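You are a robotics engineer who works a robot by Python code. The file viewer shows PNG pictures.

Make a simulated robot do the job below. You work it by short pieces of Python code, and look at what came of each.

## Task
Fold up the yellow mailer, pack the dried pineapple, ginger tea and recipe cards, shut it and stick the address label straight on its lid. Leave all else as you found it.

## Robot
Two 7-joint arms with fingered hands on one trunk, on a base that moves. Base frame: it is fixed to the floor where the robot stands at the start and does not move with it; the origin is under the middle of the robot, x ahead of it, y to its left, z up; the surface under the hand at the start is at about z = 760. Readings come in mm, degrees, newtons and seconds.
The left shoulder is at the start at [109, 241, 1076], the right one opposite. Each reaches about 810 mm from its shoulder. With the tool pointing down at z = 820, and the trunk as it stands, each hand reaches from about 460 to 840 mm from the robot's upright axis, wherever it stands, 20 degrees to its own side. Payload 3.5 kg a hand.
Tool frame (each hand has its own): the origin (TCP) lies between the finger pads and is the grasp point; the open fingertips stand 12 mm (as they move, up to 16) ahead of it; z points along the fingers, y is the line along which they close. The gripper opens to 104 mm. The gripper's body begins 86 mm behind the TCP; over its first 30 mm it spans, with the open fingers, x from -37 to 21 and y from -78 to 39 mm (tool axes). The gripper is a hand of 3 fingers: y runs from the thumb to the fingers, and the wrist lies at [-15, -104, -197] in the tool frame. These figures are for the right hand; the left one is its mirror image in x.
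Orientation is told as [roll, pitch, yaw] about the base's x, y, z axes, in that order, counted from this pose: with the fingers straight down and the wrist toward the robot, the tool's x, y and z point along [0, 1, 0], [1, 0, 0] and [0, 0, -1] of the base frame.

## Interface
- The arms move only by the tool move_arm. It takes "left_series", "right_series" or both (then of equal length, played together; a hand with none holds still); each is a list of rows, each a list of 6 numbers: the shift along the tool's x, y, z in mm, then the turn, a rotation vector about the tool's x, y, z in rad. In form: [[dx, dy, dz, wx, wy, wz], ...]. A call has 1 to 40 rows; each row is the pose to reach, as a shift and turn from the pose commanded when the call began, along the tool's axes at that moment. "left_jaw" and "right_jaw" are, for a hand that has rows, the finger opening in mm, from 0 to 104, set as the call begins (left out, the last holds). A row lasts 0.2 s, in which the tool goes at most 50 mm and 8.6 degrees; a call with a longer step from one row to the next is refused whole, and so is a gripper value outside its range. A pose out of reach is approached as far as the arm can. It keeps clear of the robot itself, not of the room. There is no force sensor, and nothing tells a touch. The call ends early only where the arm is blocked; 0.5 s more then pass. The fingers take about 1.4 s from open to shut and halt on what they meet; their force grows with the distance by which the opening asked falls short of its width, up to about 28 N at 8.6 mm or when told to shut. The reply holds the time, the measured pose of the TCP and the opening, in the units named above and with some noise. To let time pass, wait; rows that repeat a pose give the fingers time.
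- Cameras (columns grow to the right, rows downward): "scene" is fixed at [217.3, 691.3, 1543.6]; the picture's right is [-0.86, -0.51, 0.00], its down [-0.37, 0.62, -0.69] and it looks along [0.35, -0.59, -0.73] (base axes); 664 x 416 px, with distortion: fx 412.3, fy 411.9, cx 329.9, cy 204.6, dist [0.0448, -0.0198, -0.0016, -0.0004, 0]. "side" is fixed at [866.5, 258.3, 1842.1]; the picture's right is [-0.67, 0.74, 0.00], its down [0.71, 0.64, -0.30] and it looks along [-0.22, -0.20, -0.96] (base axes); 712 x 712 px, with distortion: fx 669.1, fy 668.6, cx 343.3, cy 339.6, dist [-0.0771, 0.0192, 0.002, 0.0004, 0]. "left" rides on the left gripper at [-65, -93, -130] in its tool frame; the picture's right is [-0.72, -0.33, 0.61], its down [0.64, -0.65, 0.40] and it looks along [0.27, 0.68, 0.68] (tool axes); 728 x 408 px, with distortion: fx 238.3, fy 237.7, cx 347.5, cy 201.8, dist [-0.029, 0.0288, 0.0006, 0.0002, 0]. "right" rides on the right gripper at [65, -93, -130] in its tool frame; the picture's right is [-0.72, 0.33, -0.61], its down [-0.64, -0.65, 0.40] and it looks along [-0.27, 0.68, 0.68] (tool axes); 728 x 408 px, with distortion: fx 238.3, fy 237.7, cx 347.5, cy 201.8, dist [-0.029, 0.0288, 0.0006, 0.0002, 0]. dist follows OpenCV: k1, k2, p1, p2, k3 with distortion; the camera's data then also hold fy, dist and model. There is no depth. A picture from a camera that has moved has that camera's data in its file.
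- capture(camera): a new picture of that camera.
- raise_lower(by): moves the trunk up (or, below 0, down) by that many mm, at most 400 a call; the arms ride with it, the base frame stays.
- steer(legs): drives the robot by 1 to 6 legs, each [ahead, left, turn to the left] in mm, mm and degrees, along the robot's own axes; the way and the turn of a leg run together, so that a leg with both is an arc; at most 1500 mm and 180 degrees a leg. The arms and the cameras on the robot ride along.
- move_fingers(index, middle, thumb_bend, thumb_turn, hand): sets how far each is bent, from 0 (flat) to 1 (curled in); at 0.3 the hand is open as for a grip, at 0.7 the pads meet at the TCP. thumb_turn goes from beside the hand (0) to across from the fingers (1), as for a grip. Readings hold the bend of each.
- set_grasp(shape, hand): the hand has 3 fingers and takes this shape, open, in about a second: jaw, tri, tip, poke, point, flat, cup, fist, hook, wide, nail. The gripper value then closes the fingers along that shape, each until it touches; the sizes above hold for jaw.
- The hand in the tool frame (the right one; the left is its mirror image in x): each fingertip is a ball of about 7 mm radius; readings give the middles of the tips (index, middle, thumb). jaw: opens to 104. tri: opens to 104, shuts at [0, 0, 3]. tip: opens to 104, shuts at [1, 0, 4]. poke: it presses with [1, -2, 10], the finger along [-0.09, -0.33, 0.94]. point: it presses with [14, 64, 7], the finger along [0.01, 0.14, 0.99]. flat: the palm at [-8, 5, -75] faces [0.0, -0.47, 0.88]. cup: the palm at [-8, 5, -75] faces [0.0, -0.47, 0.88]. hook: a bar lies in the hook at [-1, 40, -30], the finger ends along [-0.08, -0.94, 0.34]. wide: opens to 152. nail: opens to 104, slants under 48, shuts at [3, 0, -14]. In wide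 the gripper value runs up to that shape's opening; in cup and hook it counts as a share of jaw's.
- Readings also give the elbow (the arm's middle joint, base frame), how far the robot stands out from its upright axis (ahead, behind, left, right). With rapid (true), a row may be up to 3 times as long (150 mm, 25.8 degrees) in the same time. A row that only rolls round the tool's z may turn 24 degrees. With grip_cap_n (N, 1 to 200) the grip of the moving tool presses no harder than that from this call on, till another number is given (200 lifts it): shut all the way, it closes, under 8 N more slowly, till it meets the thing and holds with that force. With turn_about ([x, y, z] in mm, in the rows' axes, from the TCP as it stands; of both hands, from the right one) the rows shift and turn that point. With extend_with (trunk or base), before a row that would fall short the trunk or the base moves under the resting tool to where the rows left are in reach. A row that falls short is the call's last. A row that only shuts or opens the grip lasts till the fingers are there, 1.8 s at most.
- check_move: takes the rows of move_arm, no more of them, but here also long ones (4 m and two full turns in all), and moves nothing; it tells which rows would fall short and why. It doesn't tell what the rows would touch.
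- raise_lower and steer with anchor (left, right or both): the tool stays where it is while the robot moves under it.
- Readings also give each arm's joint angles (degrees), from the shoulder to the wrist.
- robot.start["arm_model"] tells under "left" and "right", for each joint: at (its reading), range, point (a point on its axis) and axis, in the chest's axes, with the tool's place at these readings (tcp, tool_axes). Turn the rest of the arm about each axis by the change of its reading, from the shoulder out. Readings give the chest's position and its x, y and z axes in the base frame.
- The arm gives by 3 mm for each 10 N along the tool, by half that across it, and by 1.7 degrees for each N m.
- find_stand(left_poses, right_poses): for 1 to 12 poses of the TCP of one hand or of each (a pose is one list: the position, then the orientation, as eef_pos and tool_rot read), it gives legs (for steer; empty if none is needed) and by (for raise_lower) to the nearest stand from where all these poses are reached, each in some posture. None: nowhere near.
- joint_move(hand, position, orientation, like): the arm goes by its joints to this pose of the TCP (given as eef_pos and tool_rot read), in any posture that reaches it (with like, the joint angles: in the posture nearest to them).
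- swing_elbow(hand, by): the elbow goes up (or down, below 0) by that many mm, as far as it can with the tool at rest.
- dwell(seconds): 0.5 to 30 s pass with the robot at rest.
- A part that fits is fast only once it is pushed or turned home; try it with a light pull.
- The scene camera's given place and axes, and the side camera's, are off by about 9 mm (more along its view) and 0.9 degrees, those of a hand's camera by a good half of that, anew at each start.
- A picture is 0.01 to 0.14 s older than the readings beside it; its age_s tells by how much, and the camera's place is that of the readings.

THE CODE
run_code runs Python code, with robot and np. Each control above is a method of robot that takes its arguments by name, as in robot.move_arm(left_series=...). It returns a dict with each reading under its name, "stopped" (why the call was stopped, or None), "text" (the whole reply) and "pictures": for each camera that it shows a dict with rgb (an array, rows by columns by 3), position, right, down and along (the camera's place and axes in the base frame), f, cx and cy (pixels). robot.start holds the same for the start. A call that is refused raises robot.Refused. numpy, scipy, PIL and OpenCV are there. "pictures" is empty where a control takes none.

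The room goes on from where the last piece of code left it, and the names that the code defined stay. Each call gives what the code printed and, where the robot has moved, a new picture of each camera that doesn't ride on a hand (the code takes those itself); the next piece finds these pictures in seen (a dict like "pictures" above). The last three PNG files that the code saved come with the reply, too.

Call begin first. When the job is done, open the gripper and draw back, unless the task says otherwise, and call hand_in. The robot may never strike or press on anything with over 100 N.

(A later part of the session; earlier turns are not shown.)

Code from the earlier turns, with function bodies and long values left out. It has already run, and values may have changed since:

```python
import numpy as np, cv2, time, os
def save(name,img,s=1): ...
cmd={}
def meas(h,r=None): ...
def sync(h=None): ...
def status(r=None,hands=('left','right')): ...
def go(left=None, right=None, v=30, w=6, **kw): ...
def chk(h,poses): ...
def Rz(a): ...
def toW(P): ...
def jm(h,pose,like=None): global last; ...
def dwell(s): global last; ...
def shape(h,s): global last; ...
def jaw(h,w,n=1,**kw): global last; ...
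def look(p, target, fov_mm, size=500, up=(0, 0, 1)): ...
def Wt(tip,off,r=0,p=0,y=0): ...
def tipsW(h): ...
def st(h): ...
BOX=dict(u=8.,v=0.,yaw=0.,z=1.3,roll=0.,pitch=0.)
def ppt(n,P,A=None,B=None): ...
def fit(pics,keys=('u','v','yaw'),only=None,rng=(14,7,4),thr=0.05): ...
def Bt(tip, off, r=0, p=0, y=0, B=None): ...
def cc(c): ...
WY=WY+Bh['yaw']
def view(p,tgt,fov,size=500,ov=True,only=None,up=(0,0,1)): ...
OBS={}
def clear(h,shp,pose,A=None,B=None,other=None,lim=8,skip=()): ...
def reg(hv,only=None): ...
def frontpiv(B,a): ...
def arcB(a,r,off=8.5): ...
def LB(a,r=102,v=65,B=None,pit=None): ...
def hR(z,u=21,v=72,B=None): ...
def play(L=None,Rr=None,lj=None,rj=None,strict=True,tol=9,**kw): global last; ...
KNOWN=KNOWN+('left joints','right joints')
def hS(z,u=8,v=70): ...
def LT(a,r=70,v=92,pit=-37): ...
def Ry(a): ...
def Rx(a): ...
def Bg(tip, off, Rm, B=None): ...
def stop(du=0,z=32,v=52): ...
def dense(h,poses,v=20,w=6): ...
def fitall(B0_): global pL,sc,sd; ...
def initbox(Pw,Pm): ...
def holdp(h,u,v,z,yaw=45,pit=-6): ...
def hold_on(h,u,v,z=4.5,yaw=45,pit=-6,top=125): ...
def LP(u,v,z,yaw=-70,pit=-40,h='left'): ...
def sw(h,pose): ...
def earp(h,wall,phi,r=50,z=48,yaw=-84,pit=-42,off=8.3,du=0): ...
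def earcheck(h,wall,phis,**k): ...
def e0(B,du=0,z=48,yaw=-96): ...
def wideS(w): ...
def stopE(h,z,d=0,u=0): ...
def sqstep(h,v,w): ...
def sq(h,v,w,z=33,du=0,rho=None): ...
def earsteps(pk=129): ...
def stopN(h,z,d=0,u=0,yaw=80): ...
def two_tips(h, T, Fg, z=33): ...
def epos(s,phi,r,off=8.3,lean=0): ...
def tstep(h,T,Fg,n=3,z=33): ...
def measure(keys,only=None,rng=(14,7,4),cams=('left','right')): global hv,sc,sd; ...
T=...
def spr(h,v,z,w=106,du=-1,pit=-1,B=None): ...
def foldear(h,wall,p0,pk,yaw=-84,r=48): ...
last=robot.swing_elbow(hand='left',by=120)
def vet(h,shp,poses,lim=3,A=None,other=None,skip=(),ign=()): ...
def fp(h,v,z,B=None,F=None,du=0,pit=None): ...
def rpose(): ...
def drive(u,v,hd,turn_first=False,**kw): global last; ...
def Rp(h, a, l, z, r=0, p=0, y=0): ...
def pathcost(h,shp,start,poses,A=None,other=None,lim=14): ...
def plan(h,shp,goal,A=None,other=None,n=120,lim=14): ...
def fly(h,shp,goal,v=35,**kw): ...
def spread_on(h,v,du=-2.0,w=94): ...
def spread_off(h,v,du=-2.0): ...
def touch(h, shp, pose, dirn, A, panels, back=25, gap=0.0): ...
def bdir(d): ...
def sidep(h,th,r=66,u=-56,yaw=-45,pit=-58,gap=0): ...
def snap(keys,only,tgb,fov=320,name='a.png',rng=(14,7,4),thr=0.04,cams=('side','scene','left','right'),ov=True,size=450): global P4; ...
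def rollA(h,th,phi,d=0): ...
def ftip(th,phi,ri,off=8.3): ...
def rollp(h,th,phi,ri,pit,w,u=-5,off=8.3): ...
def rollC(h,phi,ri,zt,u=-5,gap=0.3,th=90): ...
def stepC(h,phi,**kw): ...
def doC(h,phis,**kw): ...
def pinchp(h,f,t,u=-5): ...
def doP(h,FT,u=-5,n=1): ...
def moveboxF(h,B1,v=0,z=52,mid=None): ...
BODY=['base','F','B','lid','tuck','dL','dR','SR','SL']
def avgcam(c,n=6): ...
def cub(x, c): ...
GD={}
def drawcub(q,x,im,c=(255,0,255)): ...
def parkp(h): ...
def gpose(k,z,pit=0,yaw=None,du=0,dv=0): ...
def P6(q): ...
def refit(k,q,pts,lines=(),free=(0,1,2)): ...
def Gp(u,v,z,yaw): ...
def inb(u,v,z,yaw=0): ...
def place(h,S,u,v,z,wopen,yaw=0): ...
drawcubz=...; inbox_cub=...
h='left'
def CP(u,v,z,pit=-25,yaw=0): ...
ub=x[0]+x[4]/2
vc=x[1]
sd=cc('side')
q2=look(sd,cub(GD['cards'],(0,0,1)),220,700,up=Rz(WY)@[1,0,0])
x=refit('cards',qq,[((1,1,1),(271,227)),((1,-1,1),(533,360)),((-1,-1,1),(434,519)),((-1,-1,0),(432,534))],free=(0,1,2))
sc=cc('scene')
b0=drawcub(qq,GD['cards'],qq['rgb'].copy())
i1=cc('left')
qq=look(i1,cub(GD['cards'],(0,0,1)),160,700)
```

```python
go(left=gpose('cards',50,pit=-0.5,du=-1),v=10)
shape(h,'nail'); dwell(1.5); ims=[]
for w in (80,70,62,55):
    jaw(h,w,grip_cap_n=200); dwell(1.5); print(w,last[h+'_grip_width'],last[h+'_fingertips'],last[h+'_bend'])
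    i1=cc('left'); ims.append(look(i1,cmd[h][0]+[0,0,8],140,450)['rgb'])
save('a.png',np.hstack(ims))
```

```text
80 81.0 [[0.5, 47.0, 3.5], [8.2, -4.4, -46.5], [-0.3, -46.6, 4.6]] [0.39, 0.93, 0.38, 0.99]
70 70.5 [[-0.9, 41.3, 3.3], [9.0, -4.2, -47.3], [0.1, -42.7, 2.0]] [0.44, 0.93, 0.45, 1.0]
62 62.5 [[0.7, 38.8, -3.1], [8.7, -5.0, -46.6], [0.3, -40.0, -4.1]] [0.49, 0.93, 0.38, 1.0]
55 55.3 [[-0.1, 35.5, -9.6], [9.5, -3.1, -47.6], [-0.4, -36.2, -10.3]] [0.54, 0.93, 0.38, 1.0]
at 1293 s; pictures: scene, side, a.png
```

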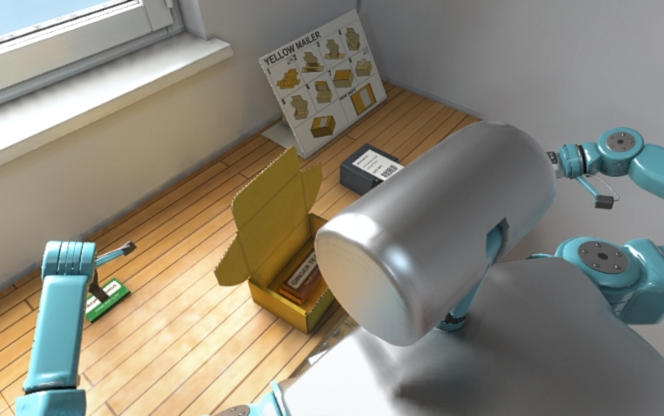

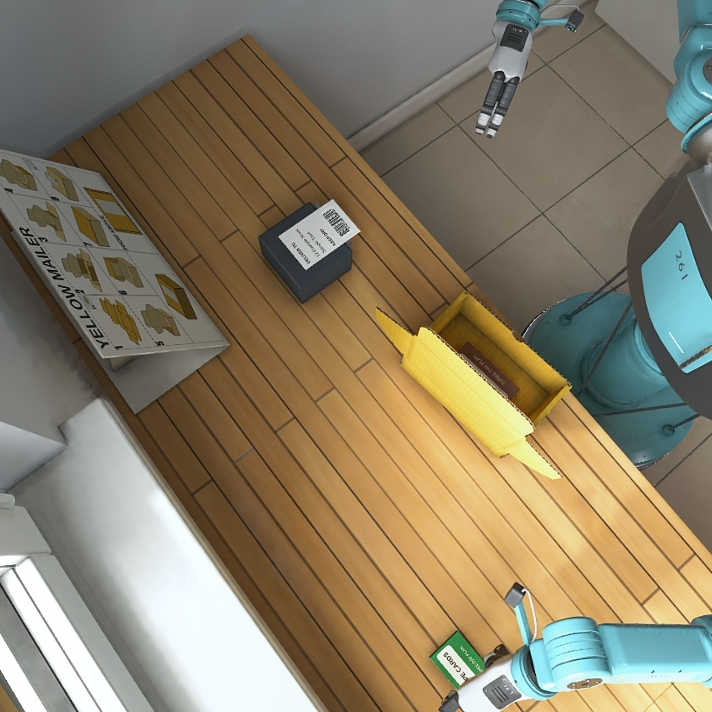

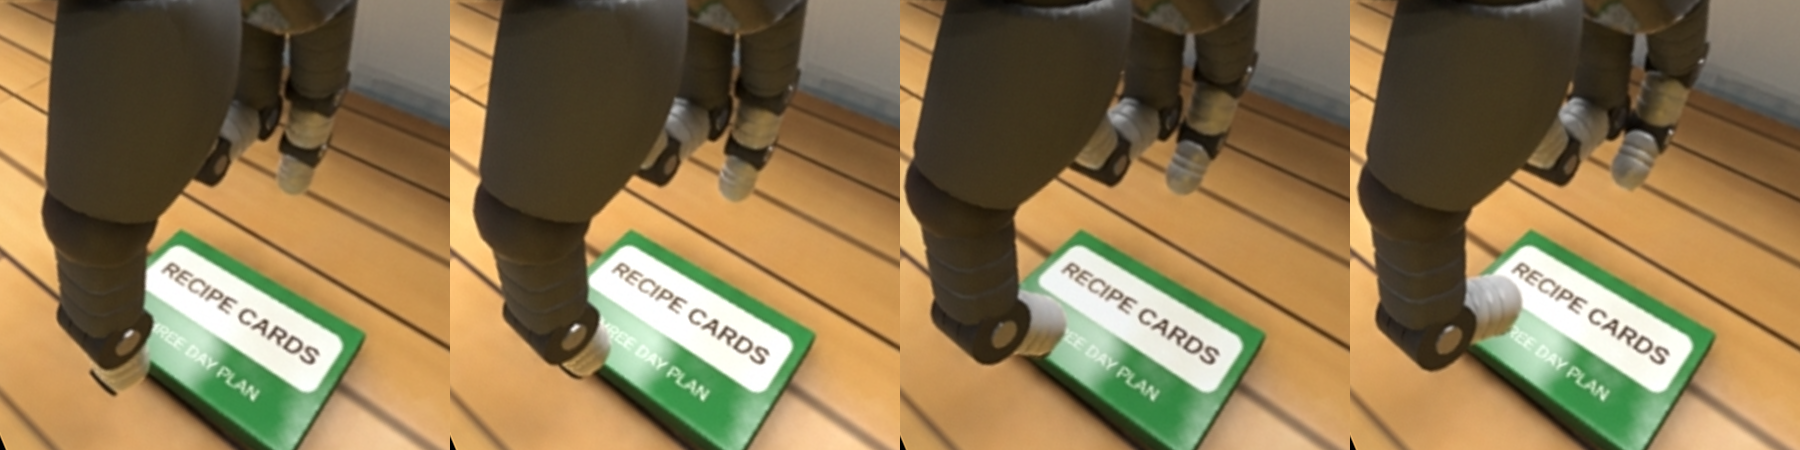

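```python
jaw(h,61); dwell(1.5); print(last[h+'_grip_width'],last[h+'_fingertips'])
def npose(z,du=0,dv=0,tz=-4.5):
    x=GD['cards']; w=Rz(x[2])@[du,dv,0]+[x[0],x[1],z]; return Wt(w,(0,-0.5,tz),0,0,x[2])
go(left=npose(22,du=-2),v=8); st(h)
i1=avgcam('left',4); qq=look(i1,cub(GD['cards'],(0,0,1)),150,900)
save('a.png',np.hstack([drawcub(qq,GD['cards'],qq['rgb'].copy())]))
```

```text
60.6 [[-0.5, 38.2, -4.9], [9.5, -3.1, -47.6], [0.1, -37.9, -4.8]]
left tips [[407.8, 235.6, 21.2], [365.7, 241.8, 63.9], [331.9, 229.8, 20.9]] err [-1.   0.4 -1.3] 0.5 loc [[-0.5, 38.2, -4.9], [9.5, -3.1, -47.6], [0.1, -37.9, -4.8]] w 60.6
at 1297 s; pictures: scene, side, a.png
```

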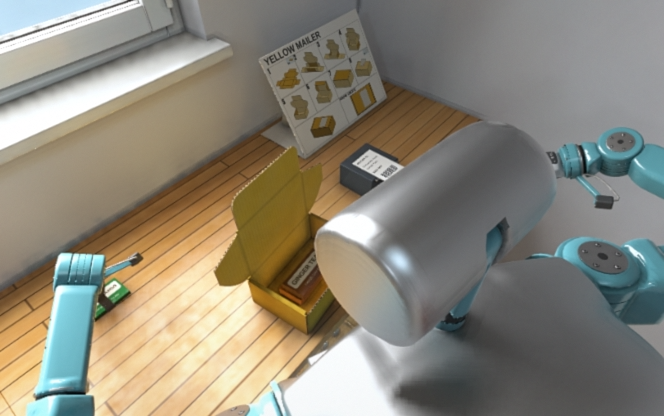

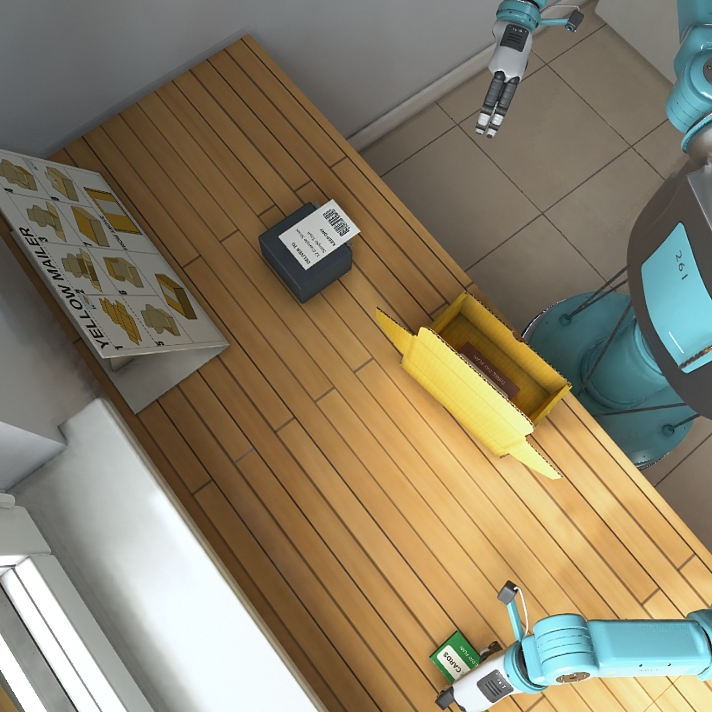

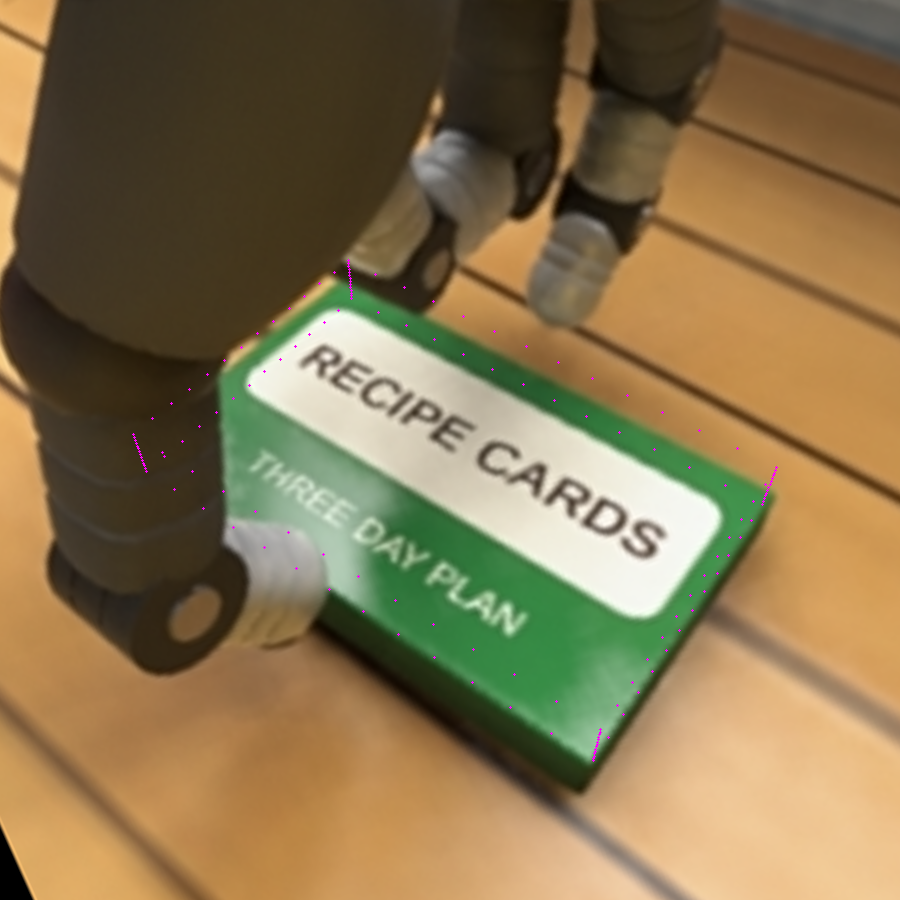

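```python
x=refit('cards',qq,[((1,-1,1),(774,494)),((-1,-1,1),(592,763)),((-1,-1,0),(584,794))],[((-1,1,1),(-1,-1,1),(335,590)),((-1,1,0),(-1,-1,0),(318,625)),((1,1,1),(1,-1,1),(440,325)),((1,1,1),(-1,1,1),(225,375))],free=(0,1,2,3,4,5))
GD['cards']=x
go(left=npose(14,du=1),v=4); st(h)
for z in (10,8.5,7.5):
    go(left=npose(z,du=1),v=2); dwell(0.5); print(z,np.round(tipsW(h)[[0,2]],1).tolist(),np.round(meas(h)[0][2]-cmd[h][0][2],1))
i1=cc('left'); qq=look(i1,cub(GD['cards'],(0,0,1)),150,700); save('a.png',drawcub(qq,GD['cards'],qq['rgb'].copy()))
```

```text
cards [366.5 228.9   4.5  88.5  55.2  12. ] res [-1.  -1.7  0.5 -1.3 -0.7  4.2 -2.2  5.  -1.   0. ]
left tips [[404.7, 231.9, 14.9], [362.5, 238.2, 57.5], [328.8, 226.2, 14.6]] err [-1.4  0.3  0.4] 0.5 loc [[-0.5, 38.2, -4.9], [9.5, -3.1, -47.6], [0.1, -37.9, -4.8]] w 60.6
10 [[405.0, 232.7, 11.0], [329.1, 227.4, 11.1]] 0.7
8.5 [[405.2, 232.6, 8.9], [329.2, 227.2, 9.0]] 0.1
7.5 [[405.4, 232.4, 9.2], [329.5, 227.2, 9.3]] 1.4
at 1301 s; pictures: scene, side, a.png
```

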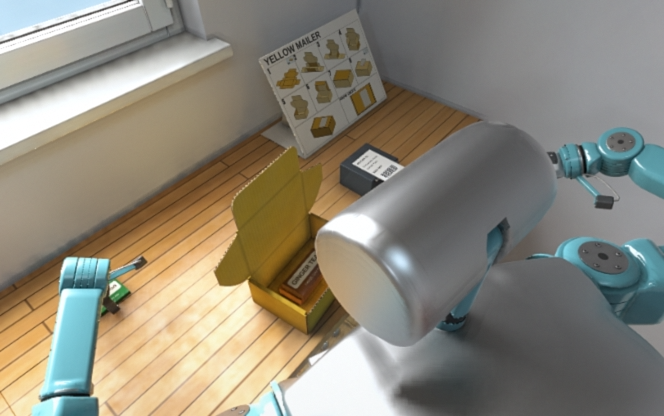

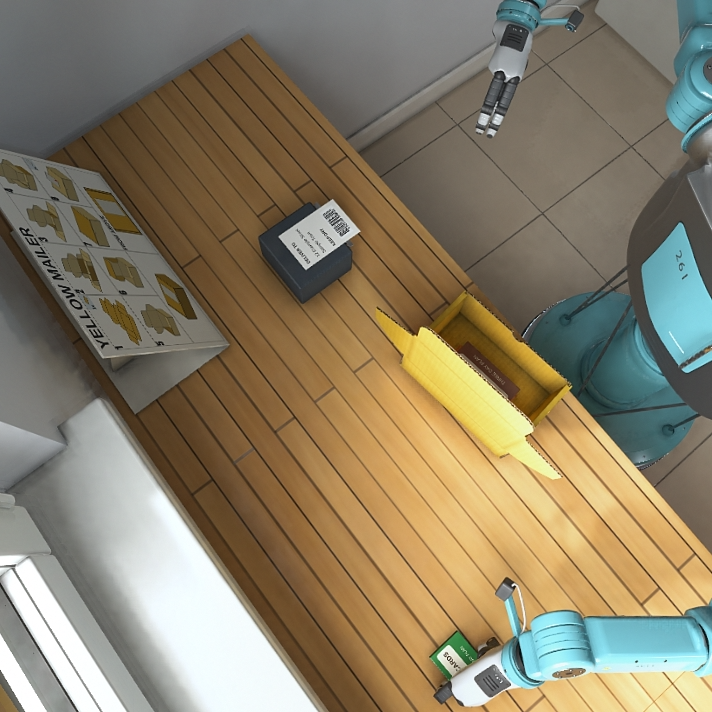

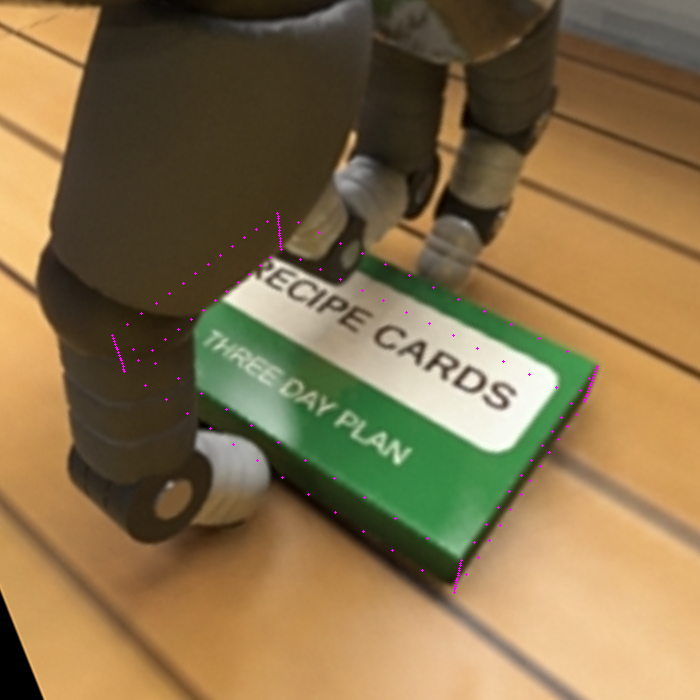

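```python
play(L=[npose(5.8,du=1),npose(4.0,du=1)],lj=56.5); dwell(0.5); st(h)
play(L=[npose(2.6,du=1),npose(1.6,du=1)],lj=0,grip_cap_n=6); dwell(1.2); st(h)
i1=cc('left'); b0=look(i1,cub(GD['cards'],(0,0,1)),150,600)['rgb']
go(left=npose(26,du=1),v=6); dwell(0.5); st(h)
i1=cc('left'); sc=cc('scene')
save('a.png',np.hstack([b0,look(i1,cmd[h][0],150,600)['rgb']]))
```

```text
left tips [[400.0, 231.5, 9.3], [363.3, 238.2, 60.0], [330.7, 226.3, 10.0]] err [-1.   0.4  3.5] 0.2 loc [[-0.4, 33.1, -6.4], [9.1, -3.2, -57.0], [-0.2, -36.4, -6.9]] w 58.2
left tips [[399.4, 231.8, 9.0], [362.2, 237.6, 61.2], [329.8, 226.8, 11.0]] err [-2.1 -0.3  4.9] 0.2 loc [[0.5, 33.7, -7.1], [9.1, -3.1, -59.2], [0.9, -36.1, -8.9]] w 56.9
left tips [[400.4, 232.0, 27.7], [362.9, 238.1, 81.2], [331.6, 226.7, 28.9]] err [-1.3  0.4  0.5] 0.1 loc [[0.0, 33.8, -5.7], [9.1, -3.1, -59.2], [0.1, -35.2, -6.9]] w 57.3
at 1306 s; pictures: scene, side, a.png
```

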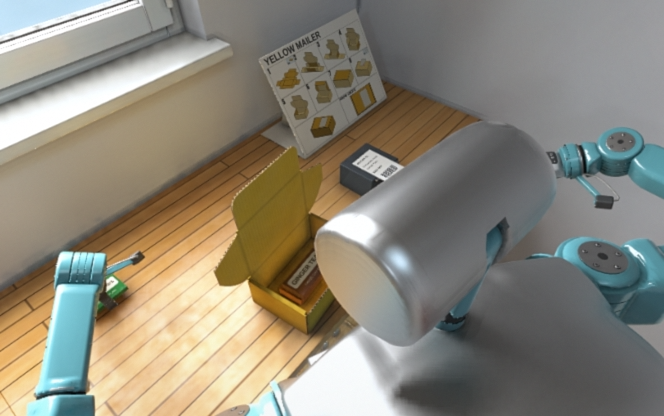

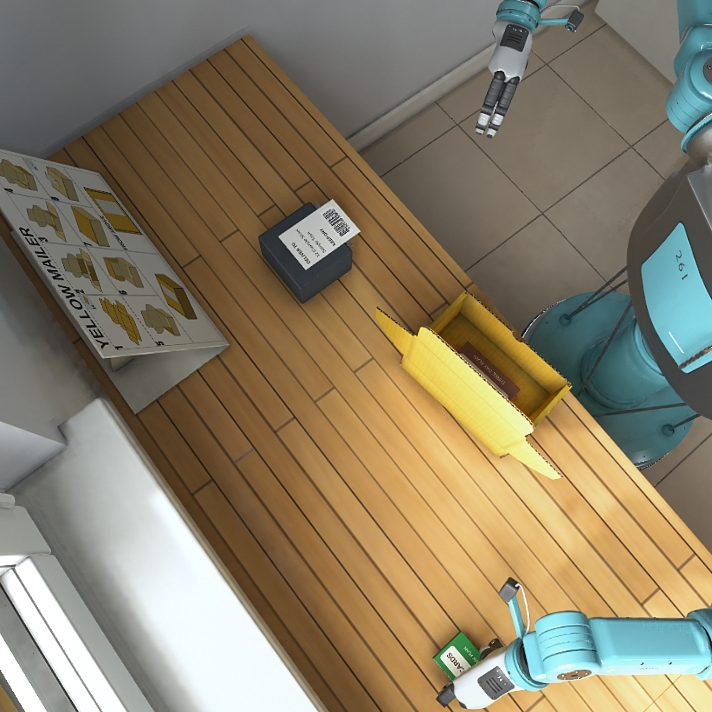

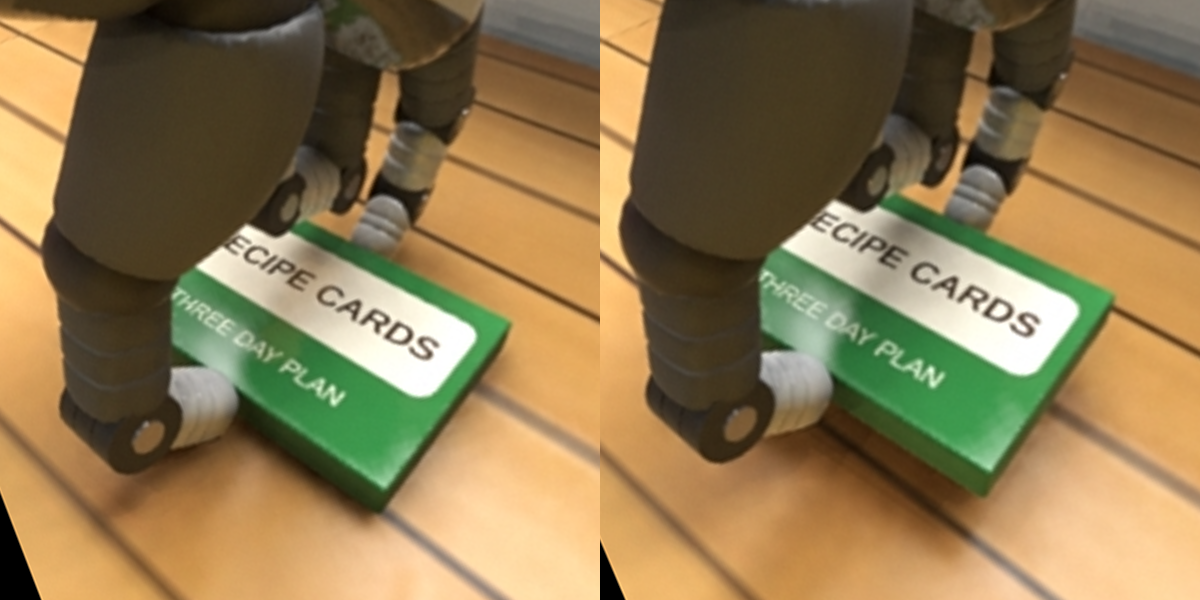

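```python
def held(h,size=500,fov=150):
    i=cc(h); p,R=meas(h); return look(i,p+R@[0,0,-2.],fov,size,up=-R[:,2])['rgb']
b0=held(h); dwell(4); b1=held(h); st(h)
SN=([(4,58,-42),(2,48,-17),(0,34,-6)],'curl',[(3,-50,-54),(1,-52,-18),(0,-35,-7)])
def Np(u,v,z,yaw): return Wt((u,v,z),(0,-0.5,-6.3),0,0,yaw)
path=[Np(200,215,28,5),Np(70,150,28,6)]
print([sw(h,q) for q in dense(h,path)])
if vet(h,SN,path,lim=25,ign=('bench',)):
    go(left=path,v=10); st(h); print(np.round(toW(last['left_elbow'])))
save('a.png',np.hstack([b0,b1,held(h)]))
```

```text
left tips [[400.5, 231.9, 27.5], [363.0, 238.0, 81.0], [331.8, 226.4, 30.1]] err [-1.2  0.3  0.3] 0.1 loc [[0.0, 33.8, -5.7], [9.1, -3.1, -59.2], [-0.1, -35.1, -8.3]] w 57.0
[437, 419, 401, 383, 365, 347, 330, 312, 295, 281, 267, 254, 242, 230, 219, 209, 201]
left 17 rows {} left hand would fall short: row 14, 15, 16, 17 (row 14: joint 4 at its end (1 is at the shoulder); short by 10.0 mm and 0.0 degrees; the last pose is in reach with the trunk moved by 50.0 mm; with extend_with the robot looks for a place from which the rows are
at 1310 s; pictures: scene, side, a.png
```

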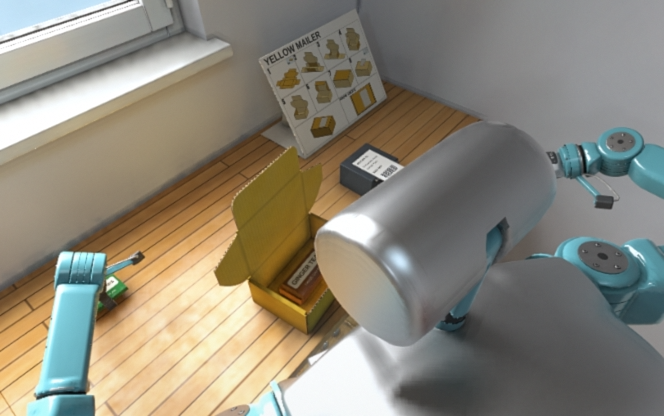

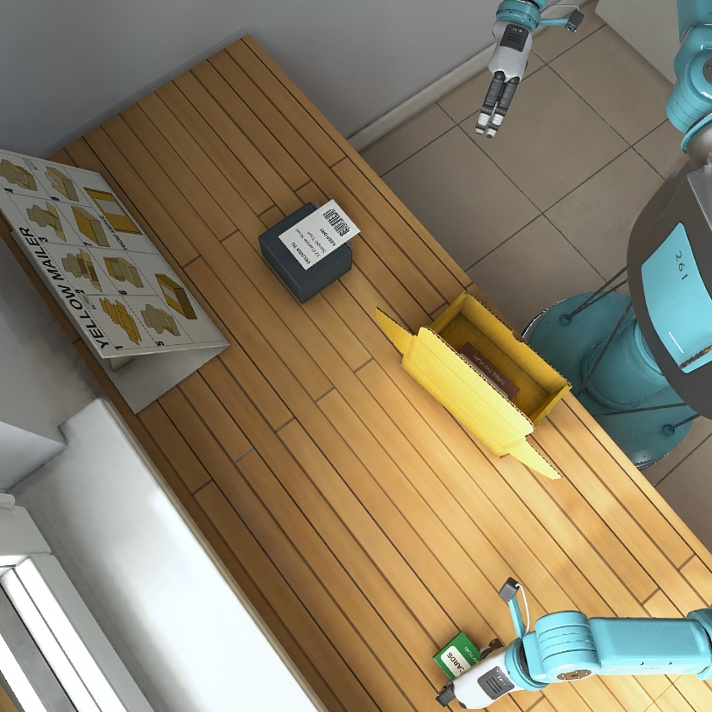

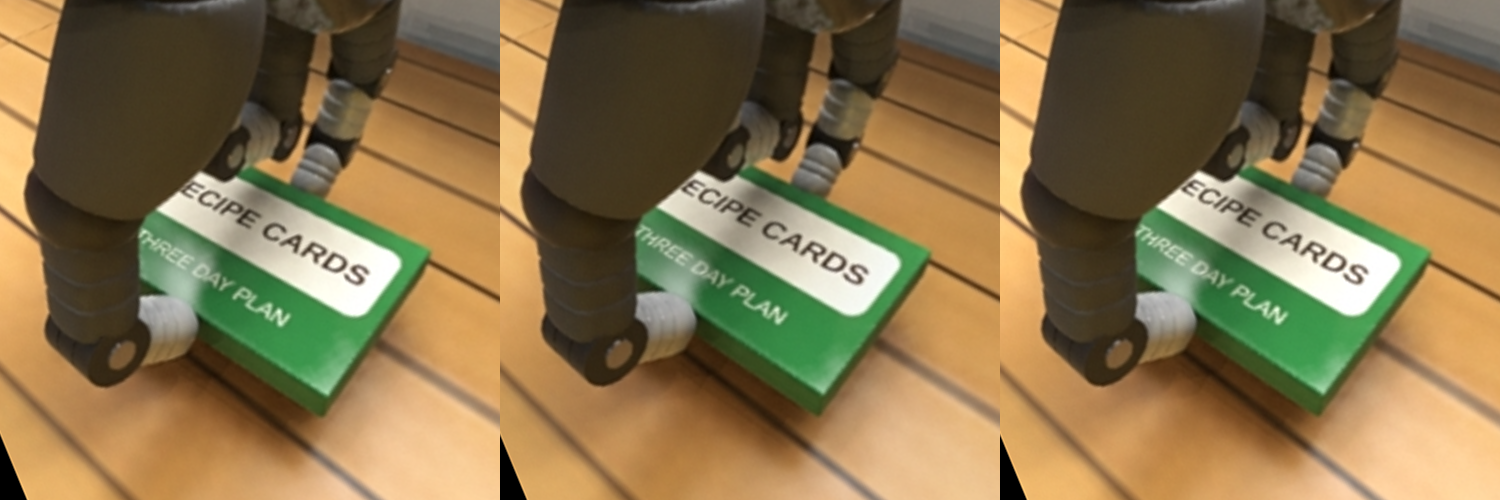

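```python
go(left=Np(210,190,36,6),v=10)
drive(-441,-170,8,anchor='left'); status(); st(h); print(np.round(toW(last['left_elbow'])),np.round(tipsW('right')))
hv=[cc('left'),cc('right')]; reg(hv,only=BODY)
tg=np.array([BOX['u'],BOX['v'],70])
save('a.png',np.hstack([held(h),view(hv[0],tg,420,500),view(hv[1],tg,420,500)]))
```

```text
drive [-410.   -53.8  -22.2] None
left [713.0, 533.8, 789.2] [0.0, 0.2, -5.0] w 56.3 err [0. 0. 0.] 0.0 q [7.8, 82.7, -8.0, 119.8, 41.8, -64.8, 69.5]
right [186.5, -77.2, 960.0] [-0.1, -30.1, 21.7] w 63.3 err [0. 0. 0.] 0.0 q [97.3, 117.3, -86.0, 126.4, 153.2, -48.1, -73.1]
t 1317.2 stopped None
left tips [[243.7, 193.2, 34.8], [206.2, 198.5, 88.4], [174.7, 187.1, 37.1]] err [0. 0. 0.] 0.0 loc [[0.0, 33.8, -5.7], [9.1, -3.1, -59.2], [1.0, -35.4, -7.8]] w 56.3
[-83. 399. 276.] [[-165. -485.  215.]
 [-156. -500.  217.]
 [-219. -527.  177.]]
fit {'u': 70.0, 'v': -97.9, 'yaw': 8.1} n [123] med px 0.43
fit {'u': 65.3, 'v': -100.6, 'yaw': 7.9} n [0, 124] med px 0.31
drift [-5.1 -1.8  0. ] yaw -0.26
at 1317 s; pictures: scene, side, a.png
```

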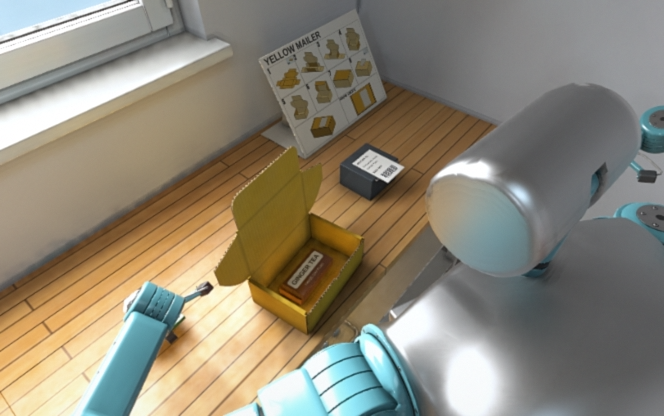

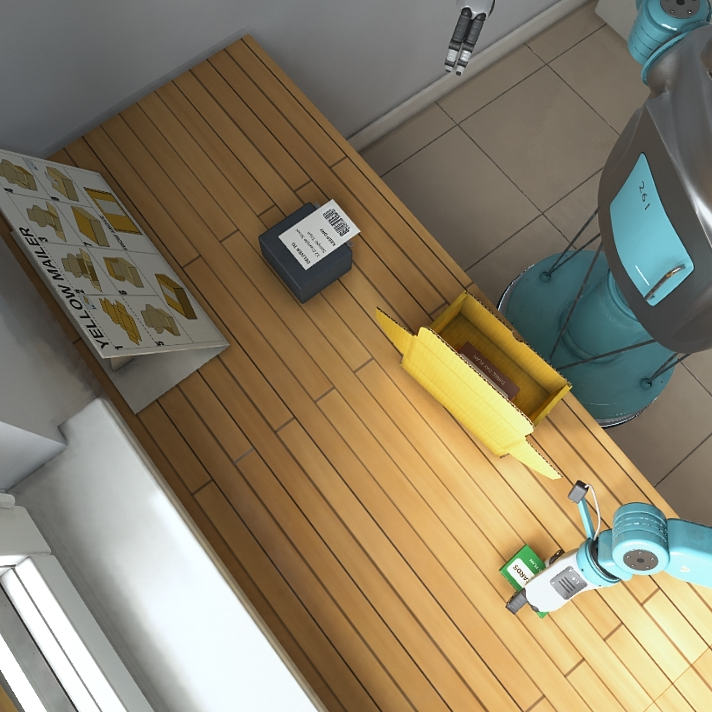

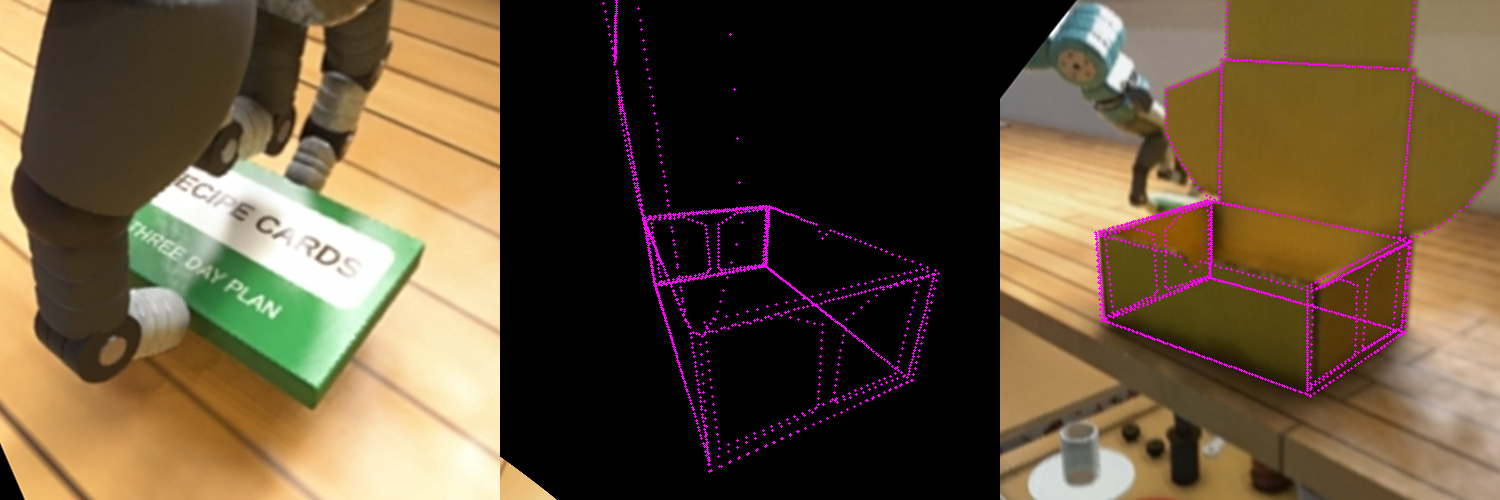

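```python
print([l for l in last['text'].split('\n') if l.strip() and not l.startswith(KNOWN)])
print(clear(h,SN,cmd[h],lim=60))
go(left=Np(170,235,38,6),v=10)
drive(-410,-54,8,anchor='left',turn_first=True); print([l for l in last['text'].split('\n') if l.strip() and not l.startswith(KNOWN)])
st(h); status(); save('a.png',held(h))
```

```text
['cut short: leg 1']
{'dL:cam': 15.3, 'dL:stalk': 27.2, 'bench:m1': 51.6, 'bench:mtip': 52.9, 'bench:m2': 52.1, 'bench:i2': 38.5, 'bench:t2': 38.4, 'bench:itip': 28.1, 'bench:ttip': 29.0}
drive [-409.   -51.5  -17.6] None
['cut short: leg 1']
left tips [[203.5, 241.7, 35.7], [165.8, 247.0, 89.1], [134.8, 233.6, 38.3]] err [0. 0. 0.] 0.0 loc [[0.0, 33.8, -5.7], [9.1, -3.1, -59.2], [-0.5, -35.3, -8.3]] w 56.7
left [682.7, 588.7, 790.0] [-0.4, 0.0, -4.6] w 56.7 err [0. 0. 0.] 0.0 q [2.5, 101.4, -15.5, 123.9, 40.9, -48.6, 84.8]
right [225.1, -66.1, 960.3] [-0.1, -30.0, 26.3] w 63.3 err [0. 0. 0.] 0.0 q [97.3, 117.4, -85.8, 126.5, 153.2, -48.2, -73.0]
t 1320.4 stopped None
at 1320 s; pictures: scene, side, a.png
```

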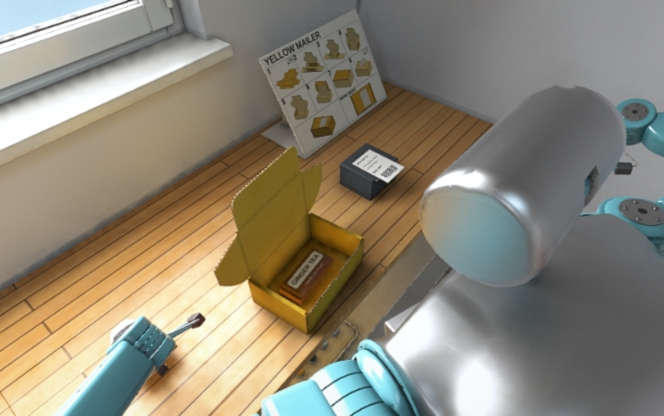

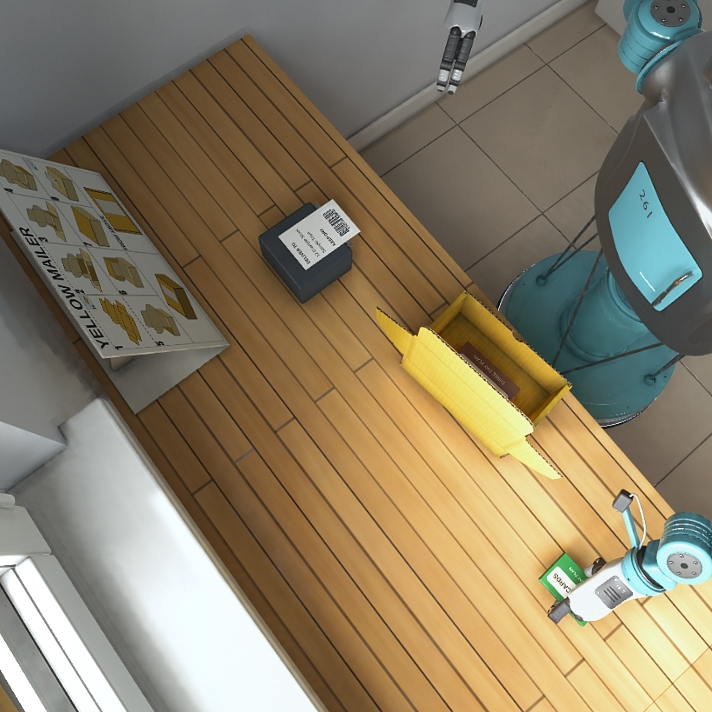

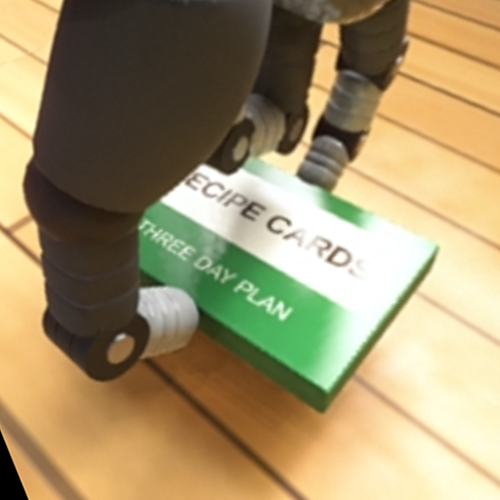

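```python
def turn(d):
    global last
    last=robot.steer(legs=[[0.,0.,float(d)]]); sync(); print('turn',np.round(rpose(),1),last['stopped'])
for d in (13,12):
    turn(d); print(np.round(tipsW(h)),last[h+'_grip_width'])
    q=Np(165,235,38,6); c=chk(h,dense(h,[q])); print(c[:120])
    if not c.startswith('every'): break
    go(left=q,v=12,w=2)
status(); print(np.round(toW(last['left_elbow']))); save('a.png',held(h))
```

```text
turn [-404.9  -55.7   -4.9] None
[[121. 371.  37.]
 [ 83. 367.  90.]
 [ 56. 347.  39.]] 56.7
every row is in reach
left fingertips at the last pose, as now bent (base frame): [[712.0, 583.0, 799.0], [676.0, 596.0,
turn [-408.3  -54.     7.5] None
[[125. 358.  38.]
 [ 87. 356.  92.]
 [ 60. 337.  41.]] 56.8
every row is in reach
left fingertips at the last pose, as now bent (base frame): [[712.0, 584.0, 798.0], [676.0, 596.0,
left [678.2, 584.6, 791.1] [-0.4, 0.1, -4.9] w 56.8 err [ 0.3 -2.1 -0.6] 0.4 q [-53.7, 143.6, 42.6, 104.4, 53.0, -41.3, 89.2]
right [411.8, 48.7, 961.3] [-0.1, -30.0, 51.4] w 63.3 err [0.  0.3 0.2] 0.1 q [97.3, 117.9, -84.5, 126.7, 153.6, -48.7, -72.4]
t 1329.0 stopped None
[-110.  395.  389.]
at 1329 s; pictures: scene, side, a.png
```

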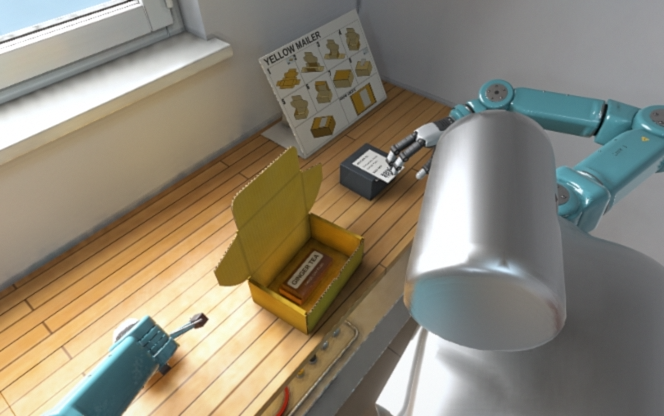

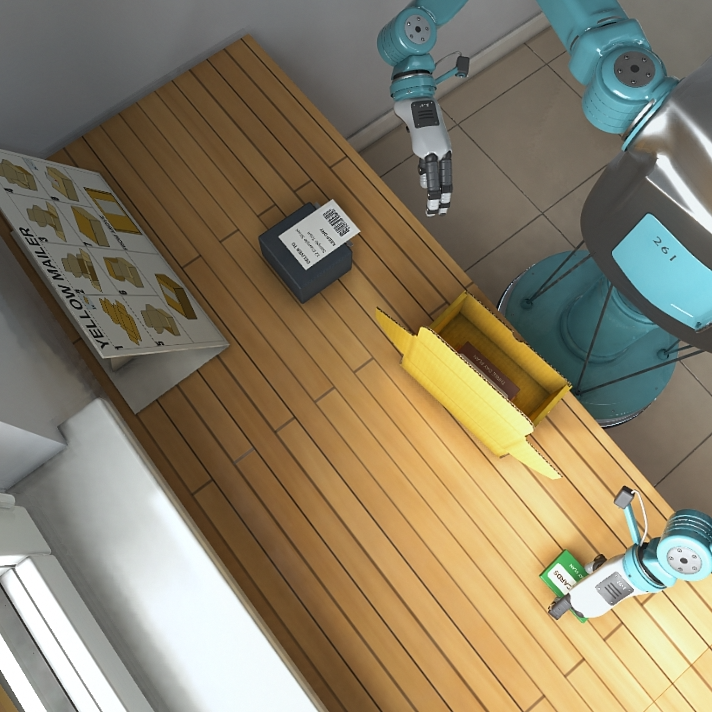

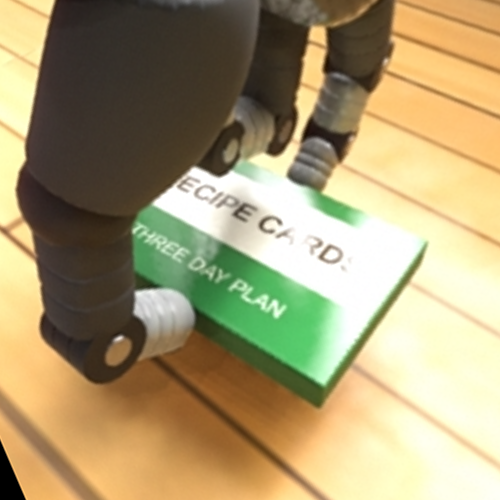

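```python
def inbN(u,v,z,yaw=0): return Bt((u,v,z),(0,-0.5,-6.3),0,0,yaw)
path=[Np(50,200,40,7),inbN(-15,200,108),inbN(-12,0,108)]
print([sw(h,q) for q in dense(h,path)])
ok=vet(h,SN,path,lim=25,ign=('bench',))
if ok:
    go(left=path,v=12,w=2); st(h); status()
    hv=[cc('left'),cc('right')]; reg(hv,only=BODY); sd=cc('side'); sc=cc('scene')
    fit([sd,sc]+hv,keys=('u','v','yaw','F','B','lid'),only=BODY,rng=(8,4))
    xt=inbox_cub(5,1,(115,52,17),25); tg=ppt('base',[[5,0,50]])[0]; ims=[]
    for p in (sc,hv[0],hv[1]):
        q=look(p,tg,260,600); ims.append(drawcubz(q,xt,25,np.clip(q['rgb']*1.2,0,255).astype(np.uint8)))
    save('a.png',np.hstack(ims))
```

```text
[385, 368, 352, 335, 319, 303, 287, 281, 276, 272, 269, 268, 268, 269, 279, 290, 301, 313, 326, 339, 352, 366, 381, 395, 410]
left 25 rows {'dL:i1': (23.4, 18), 'dL:i2': (23.9, 18), 'SL:itip': (17.7, 18), 'SL:ttip': (18.4, 18), 'TL:itip': (17.6, 18), 'TL:ttip': (18.3, 18), 'lid:i1': (21.8, 24), 'lid:i2': (22.3, 24), 'eFL:ttip': (21.7, 18), 'eBL:itip': (23.5, 18), 'IL:itip': (18.2, 18), 'IL:ttip': (18.9, 18)} left hand would fall short: row 14, 15, 16, 17, 18, 19, 20, 21, 22, 23, 24, 25 (row 14: joint 1, 2 at its end (1 is at the shoulder); short by 4.0 mm and 0.0 degrees; another posture of the arm reaches the last pose; with extend_with the robot looks for a plac
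at 1329 s; pictures: scene, side
```

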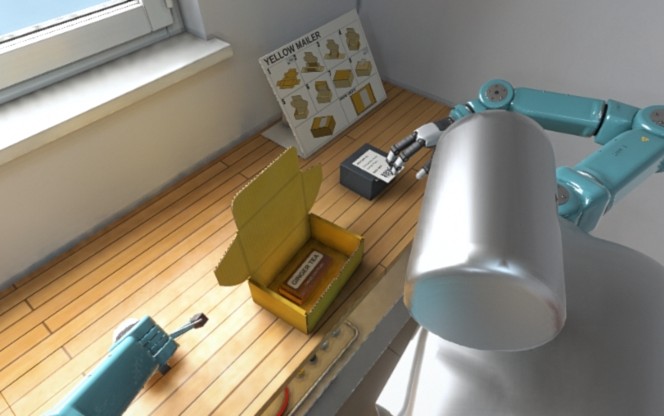

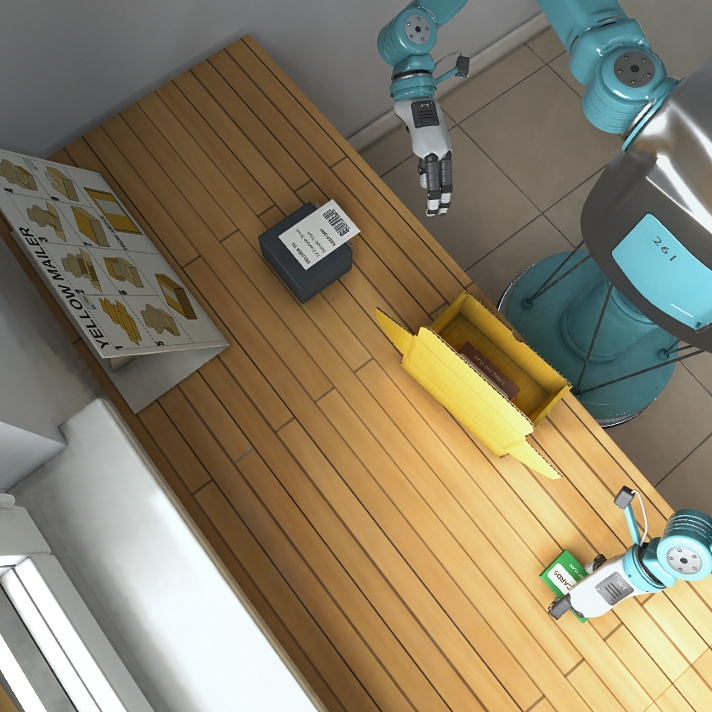

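```python
def swing(h,by):
    global last
    last=robot.swing_elbow(hand=h,by=by); print('swing',np.round(toW(last[h+'_elbow'])),last[h+'_joint angles'],last['stopped'],np.round(meas(h)[0]-cmd[h][0],1))
swing(h,-230)
ok=vet(h,SN,path,lim=15,ign=('bench',)); save('a.png',held(h))
```

```text
swing [-121.  421.  342.] [-63.7, 136.7, 58.3, 104.8, 52.0, -50.5, 79.5] None [ 0.1 -1.9 -0.4]
left 25 rows {} left hand would fall short: row 14, 15, 16, 17, 18, 19, 20, 21, 22, 23, 24, 25 (row 14: joint 1, 2 at its end (1 is at the shoulder); short by 4.0 mm and 0.0 degrees; another posture of the arm reaches the last pose; with extend_with the robot looks for a plac
at 1330 s; pictures: scene, side, a.png
```

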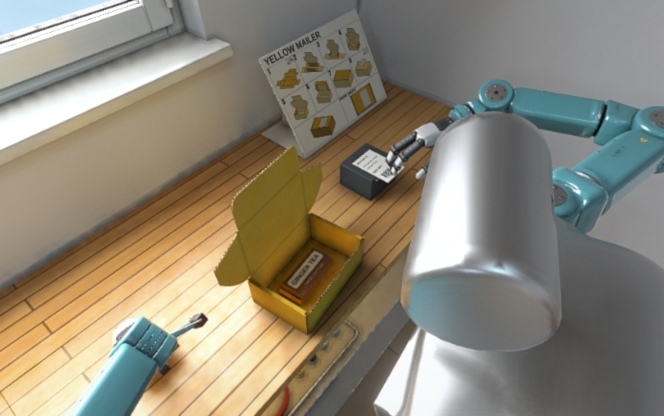

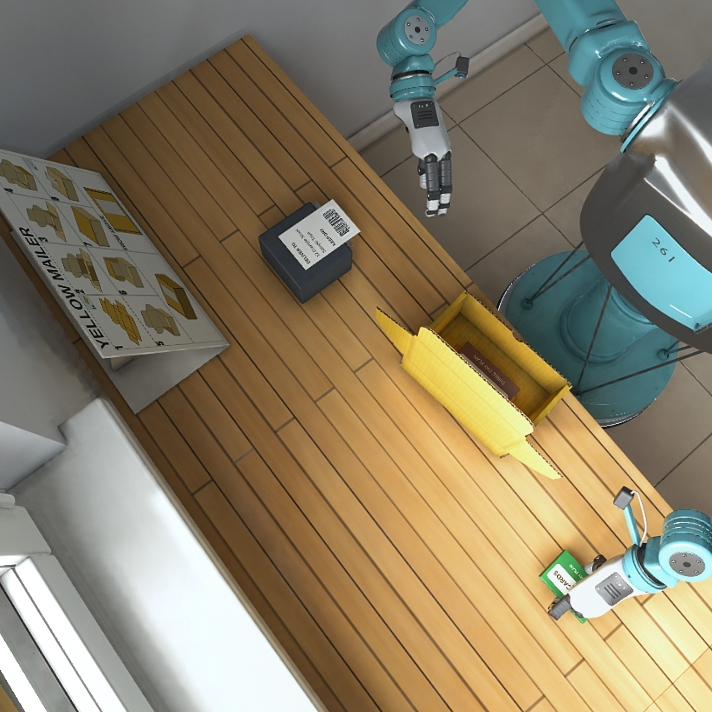

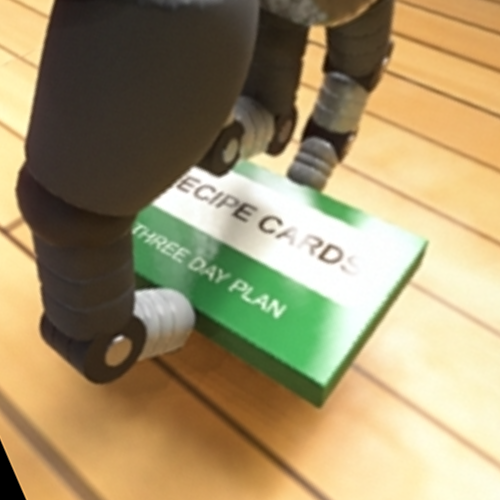

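```python
go(left=Np(165,235,16,6),v=6); go(left=Np(165,235,10,6),v=2); dwell(0.4); st(h)
T=tipsW(h); cc0=(T[0]+T[2])/2
play(L=[Np(165,235,12,6),Np(165,235,14.5,6)],lj=62,grip_cap_n=200); dwell(0.8); st(h)
go(left=[Np(165,235,40,6),Np(150,330,170,6)],v=20)
GD['cards'][:3]=[cc0[0],cc0[1],6]; GD['cards'][3:]=[90,56,10.5]
jm(h,Np(150,330,170,6),like=[60,45,-40,110,50,-70,70]); status()
```

```text
Traceback (most recent call last):
  File "code173", line 1, in <module>
    go(left=Np(165,235,16,6),v=6); go(left=Np(165,235,10,6),v=2); dwell(0.4); st(h)
                                                                  ~~~~~^^^^^
  File "code11", line 15, in dwell
    last=robot.dwell(seconds=s); return last
Refused: 0.4 is not a number from 0.5 to 30
at 1332 s; pictures: scene, side
```

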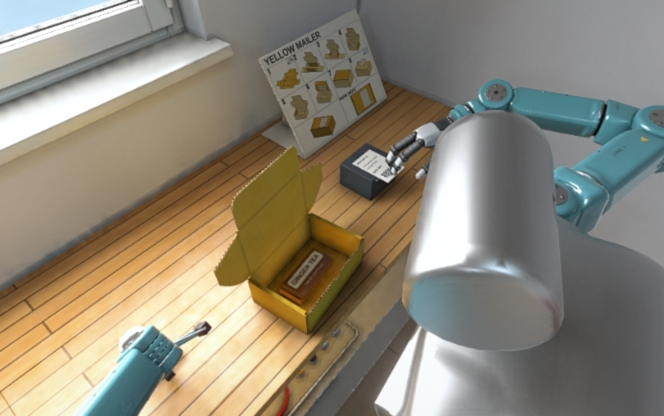

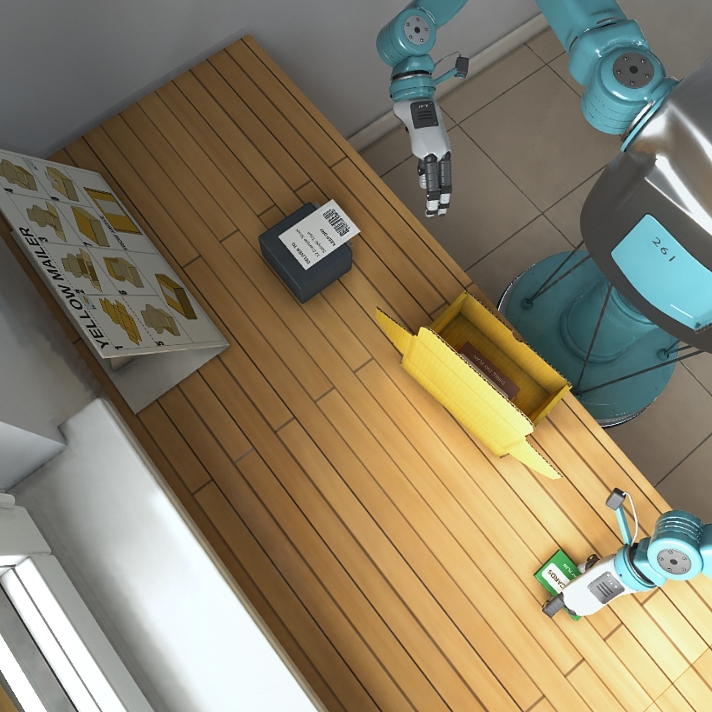

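```python
dwell(0.5); st(h)
T=tipsW(h); cc0=(T[0]+T[2])/2
play(L=[Np(165,235,11.5,6),Np(165,235,13.5,6)],lj=62,grip_cap_n=200); dwell(0.8); st(h)
path=[Np(165,235,40,6),Np(150,330,170,6)]; c=chk(h,dense(h,path)); print(c[:200])
go(left=path[0],v=12)
GD['cards'][:3]=[cc0[0],cc0[1],6]; GD['cards'][3:]=[90,56,10.5]
if c.startswith('every'):
    go(left=path[1],v=25)
    jm(h,Np(150,330,170,6),like=[60,45,-40,110,50,-70,70]); status()
```

```text
left tips [[199.0, 239.1, 9.5], [161.4, 244.7, 63.0], [130.3, 231.4, 12.3]] err [-0.1  0.5  0.2] 0.4 loc [[0.0, 33.8, -5.7], [9.1, -3.1, -59.2], [-0.5, -35.3, -8.3]] w 56.8
left tips [[202.3, 238.4, 9.0], [160.6, 244.1, 53.9], [126.3, 230.3, 11.0]] err [-0.5 -0.6 -0.8] 0.4 loc [[0.0, 37.6, -2.7], [9.8, -3.4, -47.6], [-0.1, -38.9, -4.5]] w 62.0
every row is in reach
left fingertips at the last pose, as now bent (base frame): [[719.0, 680.0, 926.0], [678.0, 692.0, 970.0], [642.0, 686.0, 927.0]]
left [680.1, 683.1, 923.4] [0.0, -0.1, -4.7] w 62.0 err [-1.   0.3 -0.3] 0.2 q [87.1, 58.1, -58.0, 104.7, 61.1, -80.2, 39.8]
right [411.9, 48.8, 961.2] [0.0, -30.0, 51.4] w 63.3 err [0.1 0.4 0.1] 0.0 q [97.1, 118.0, -84.2, 126.8, 153.8, -48.7, -72.4]
t 1341.6 stopped None
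at 1342 s; pictures: scene, side
```

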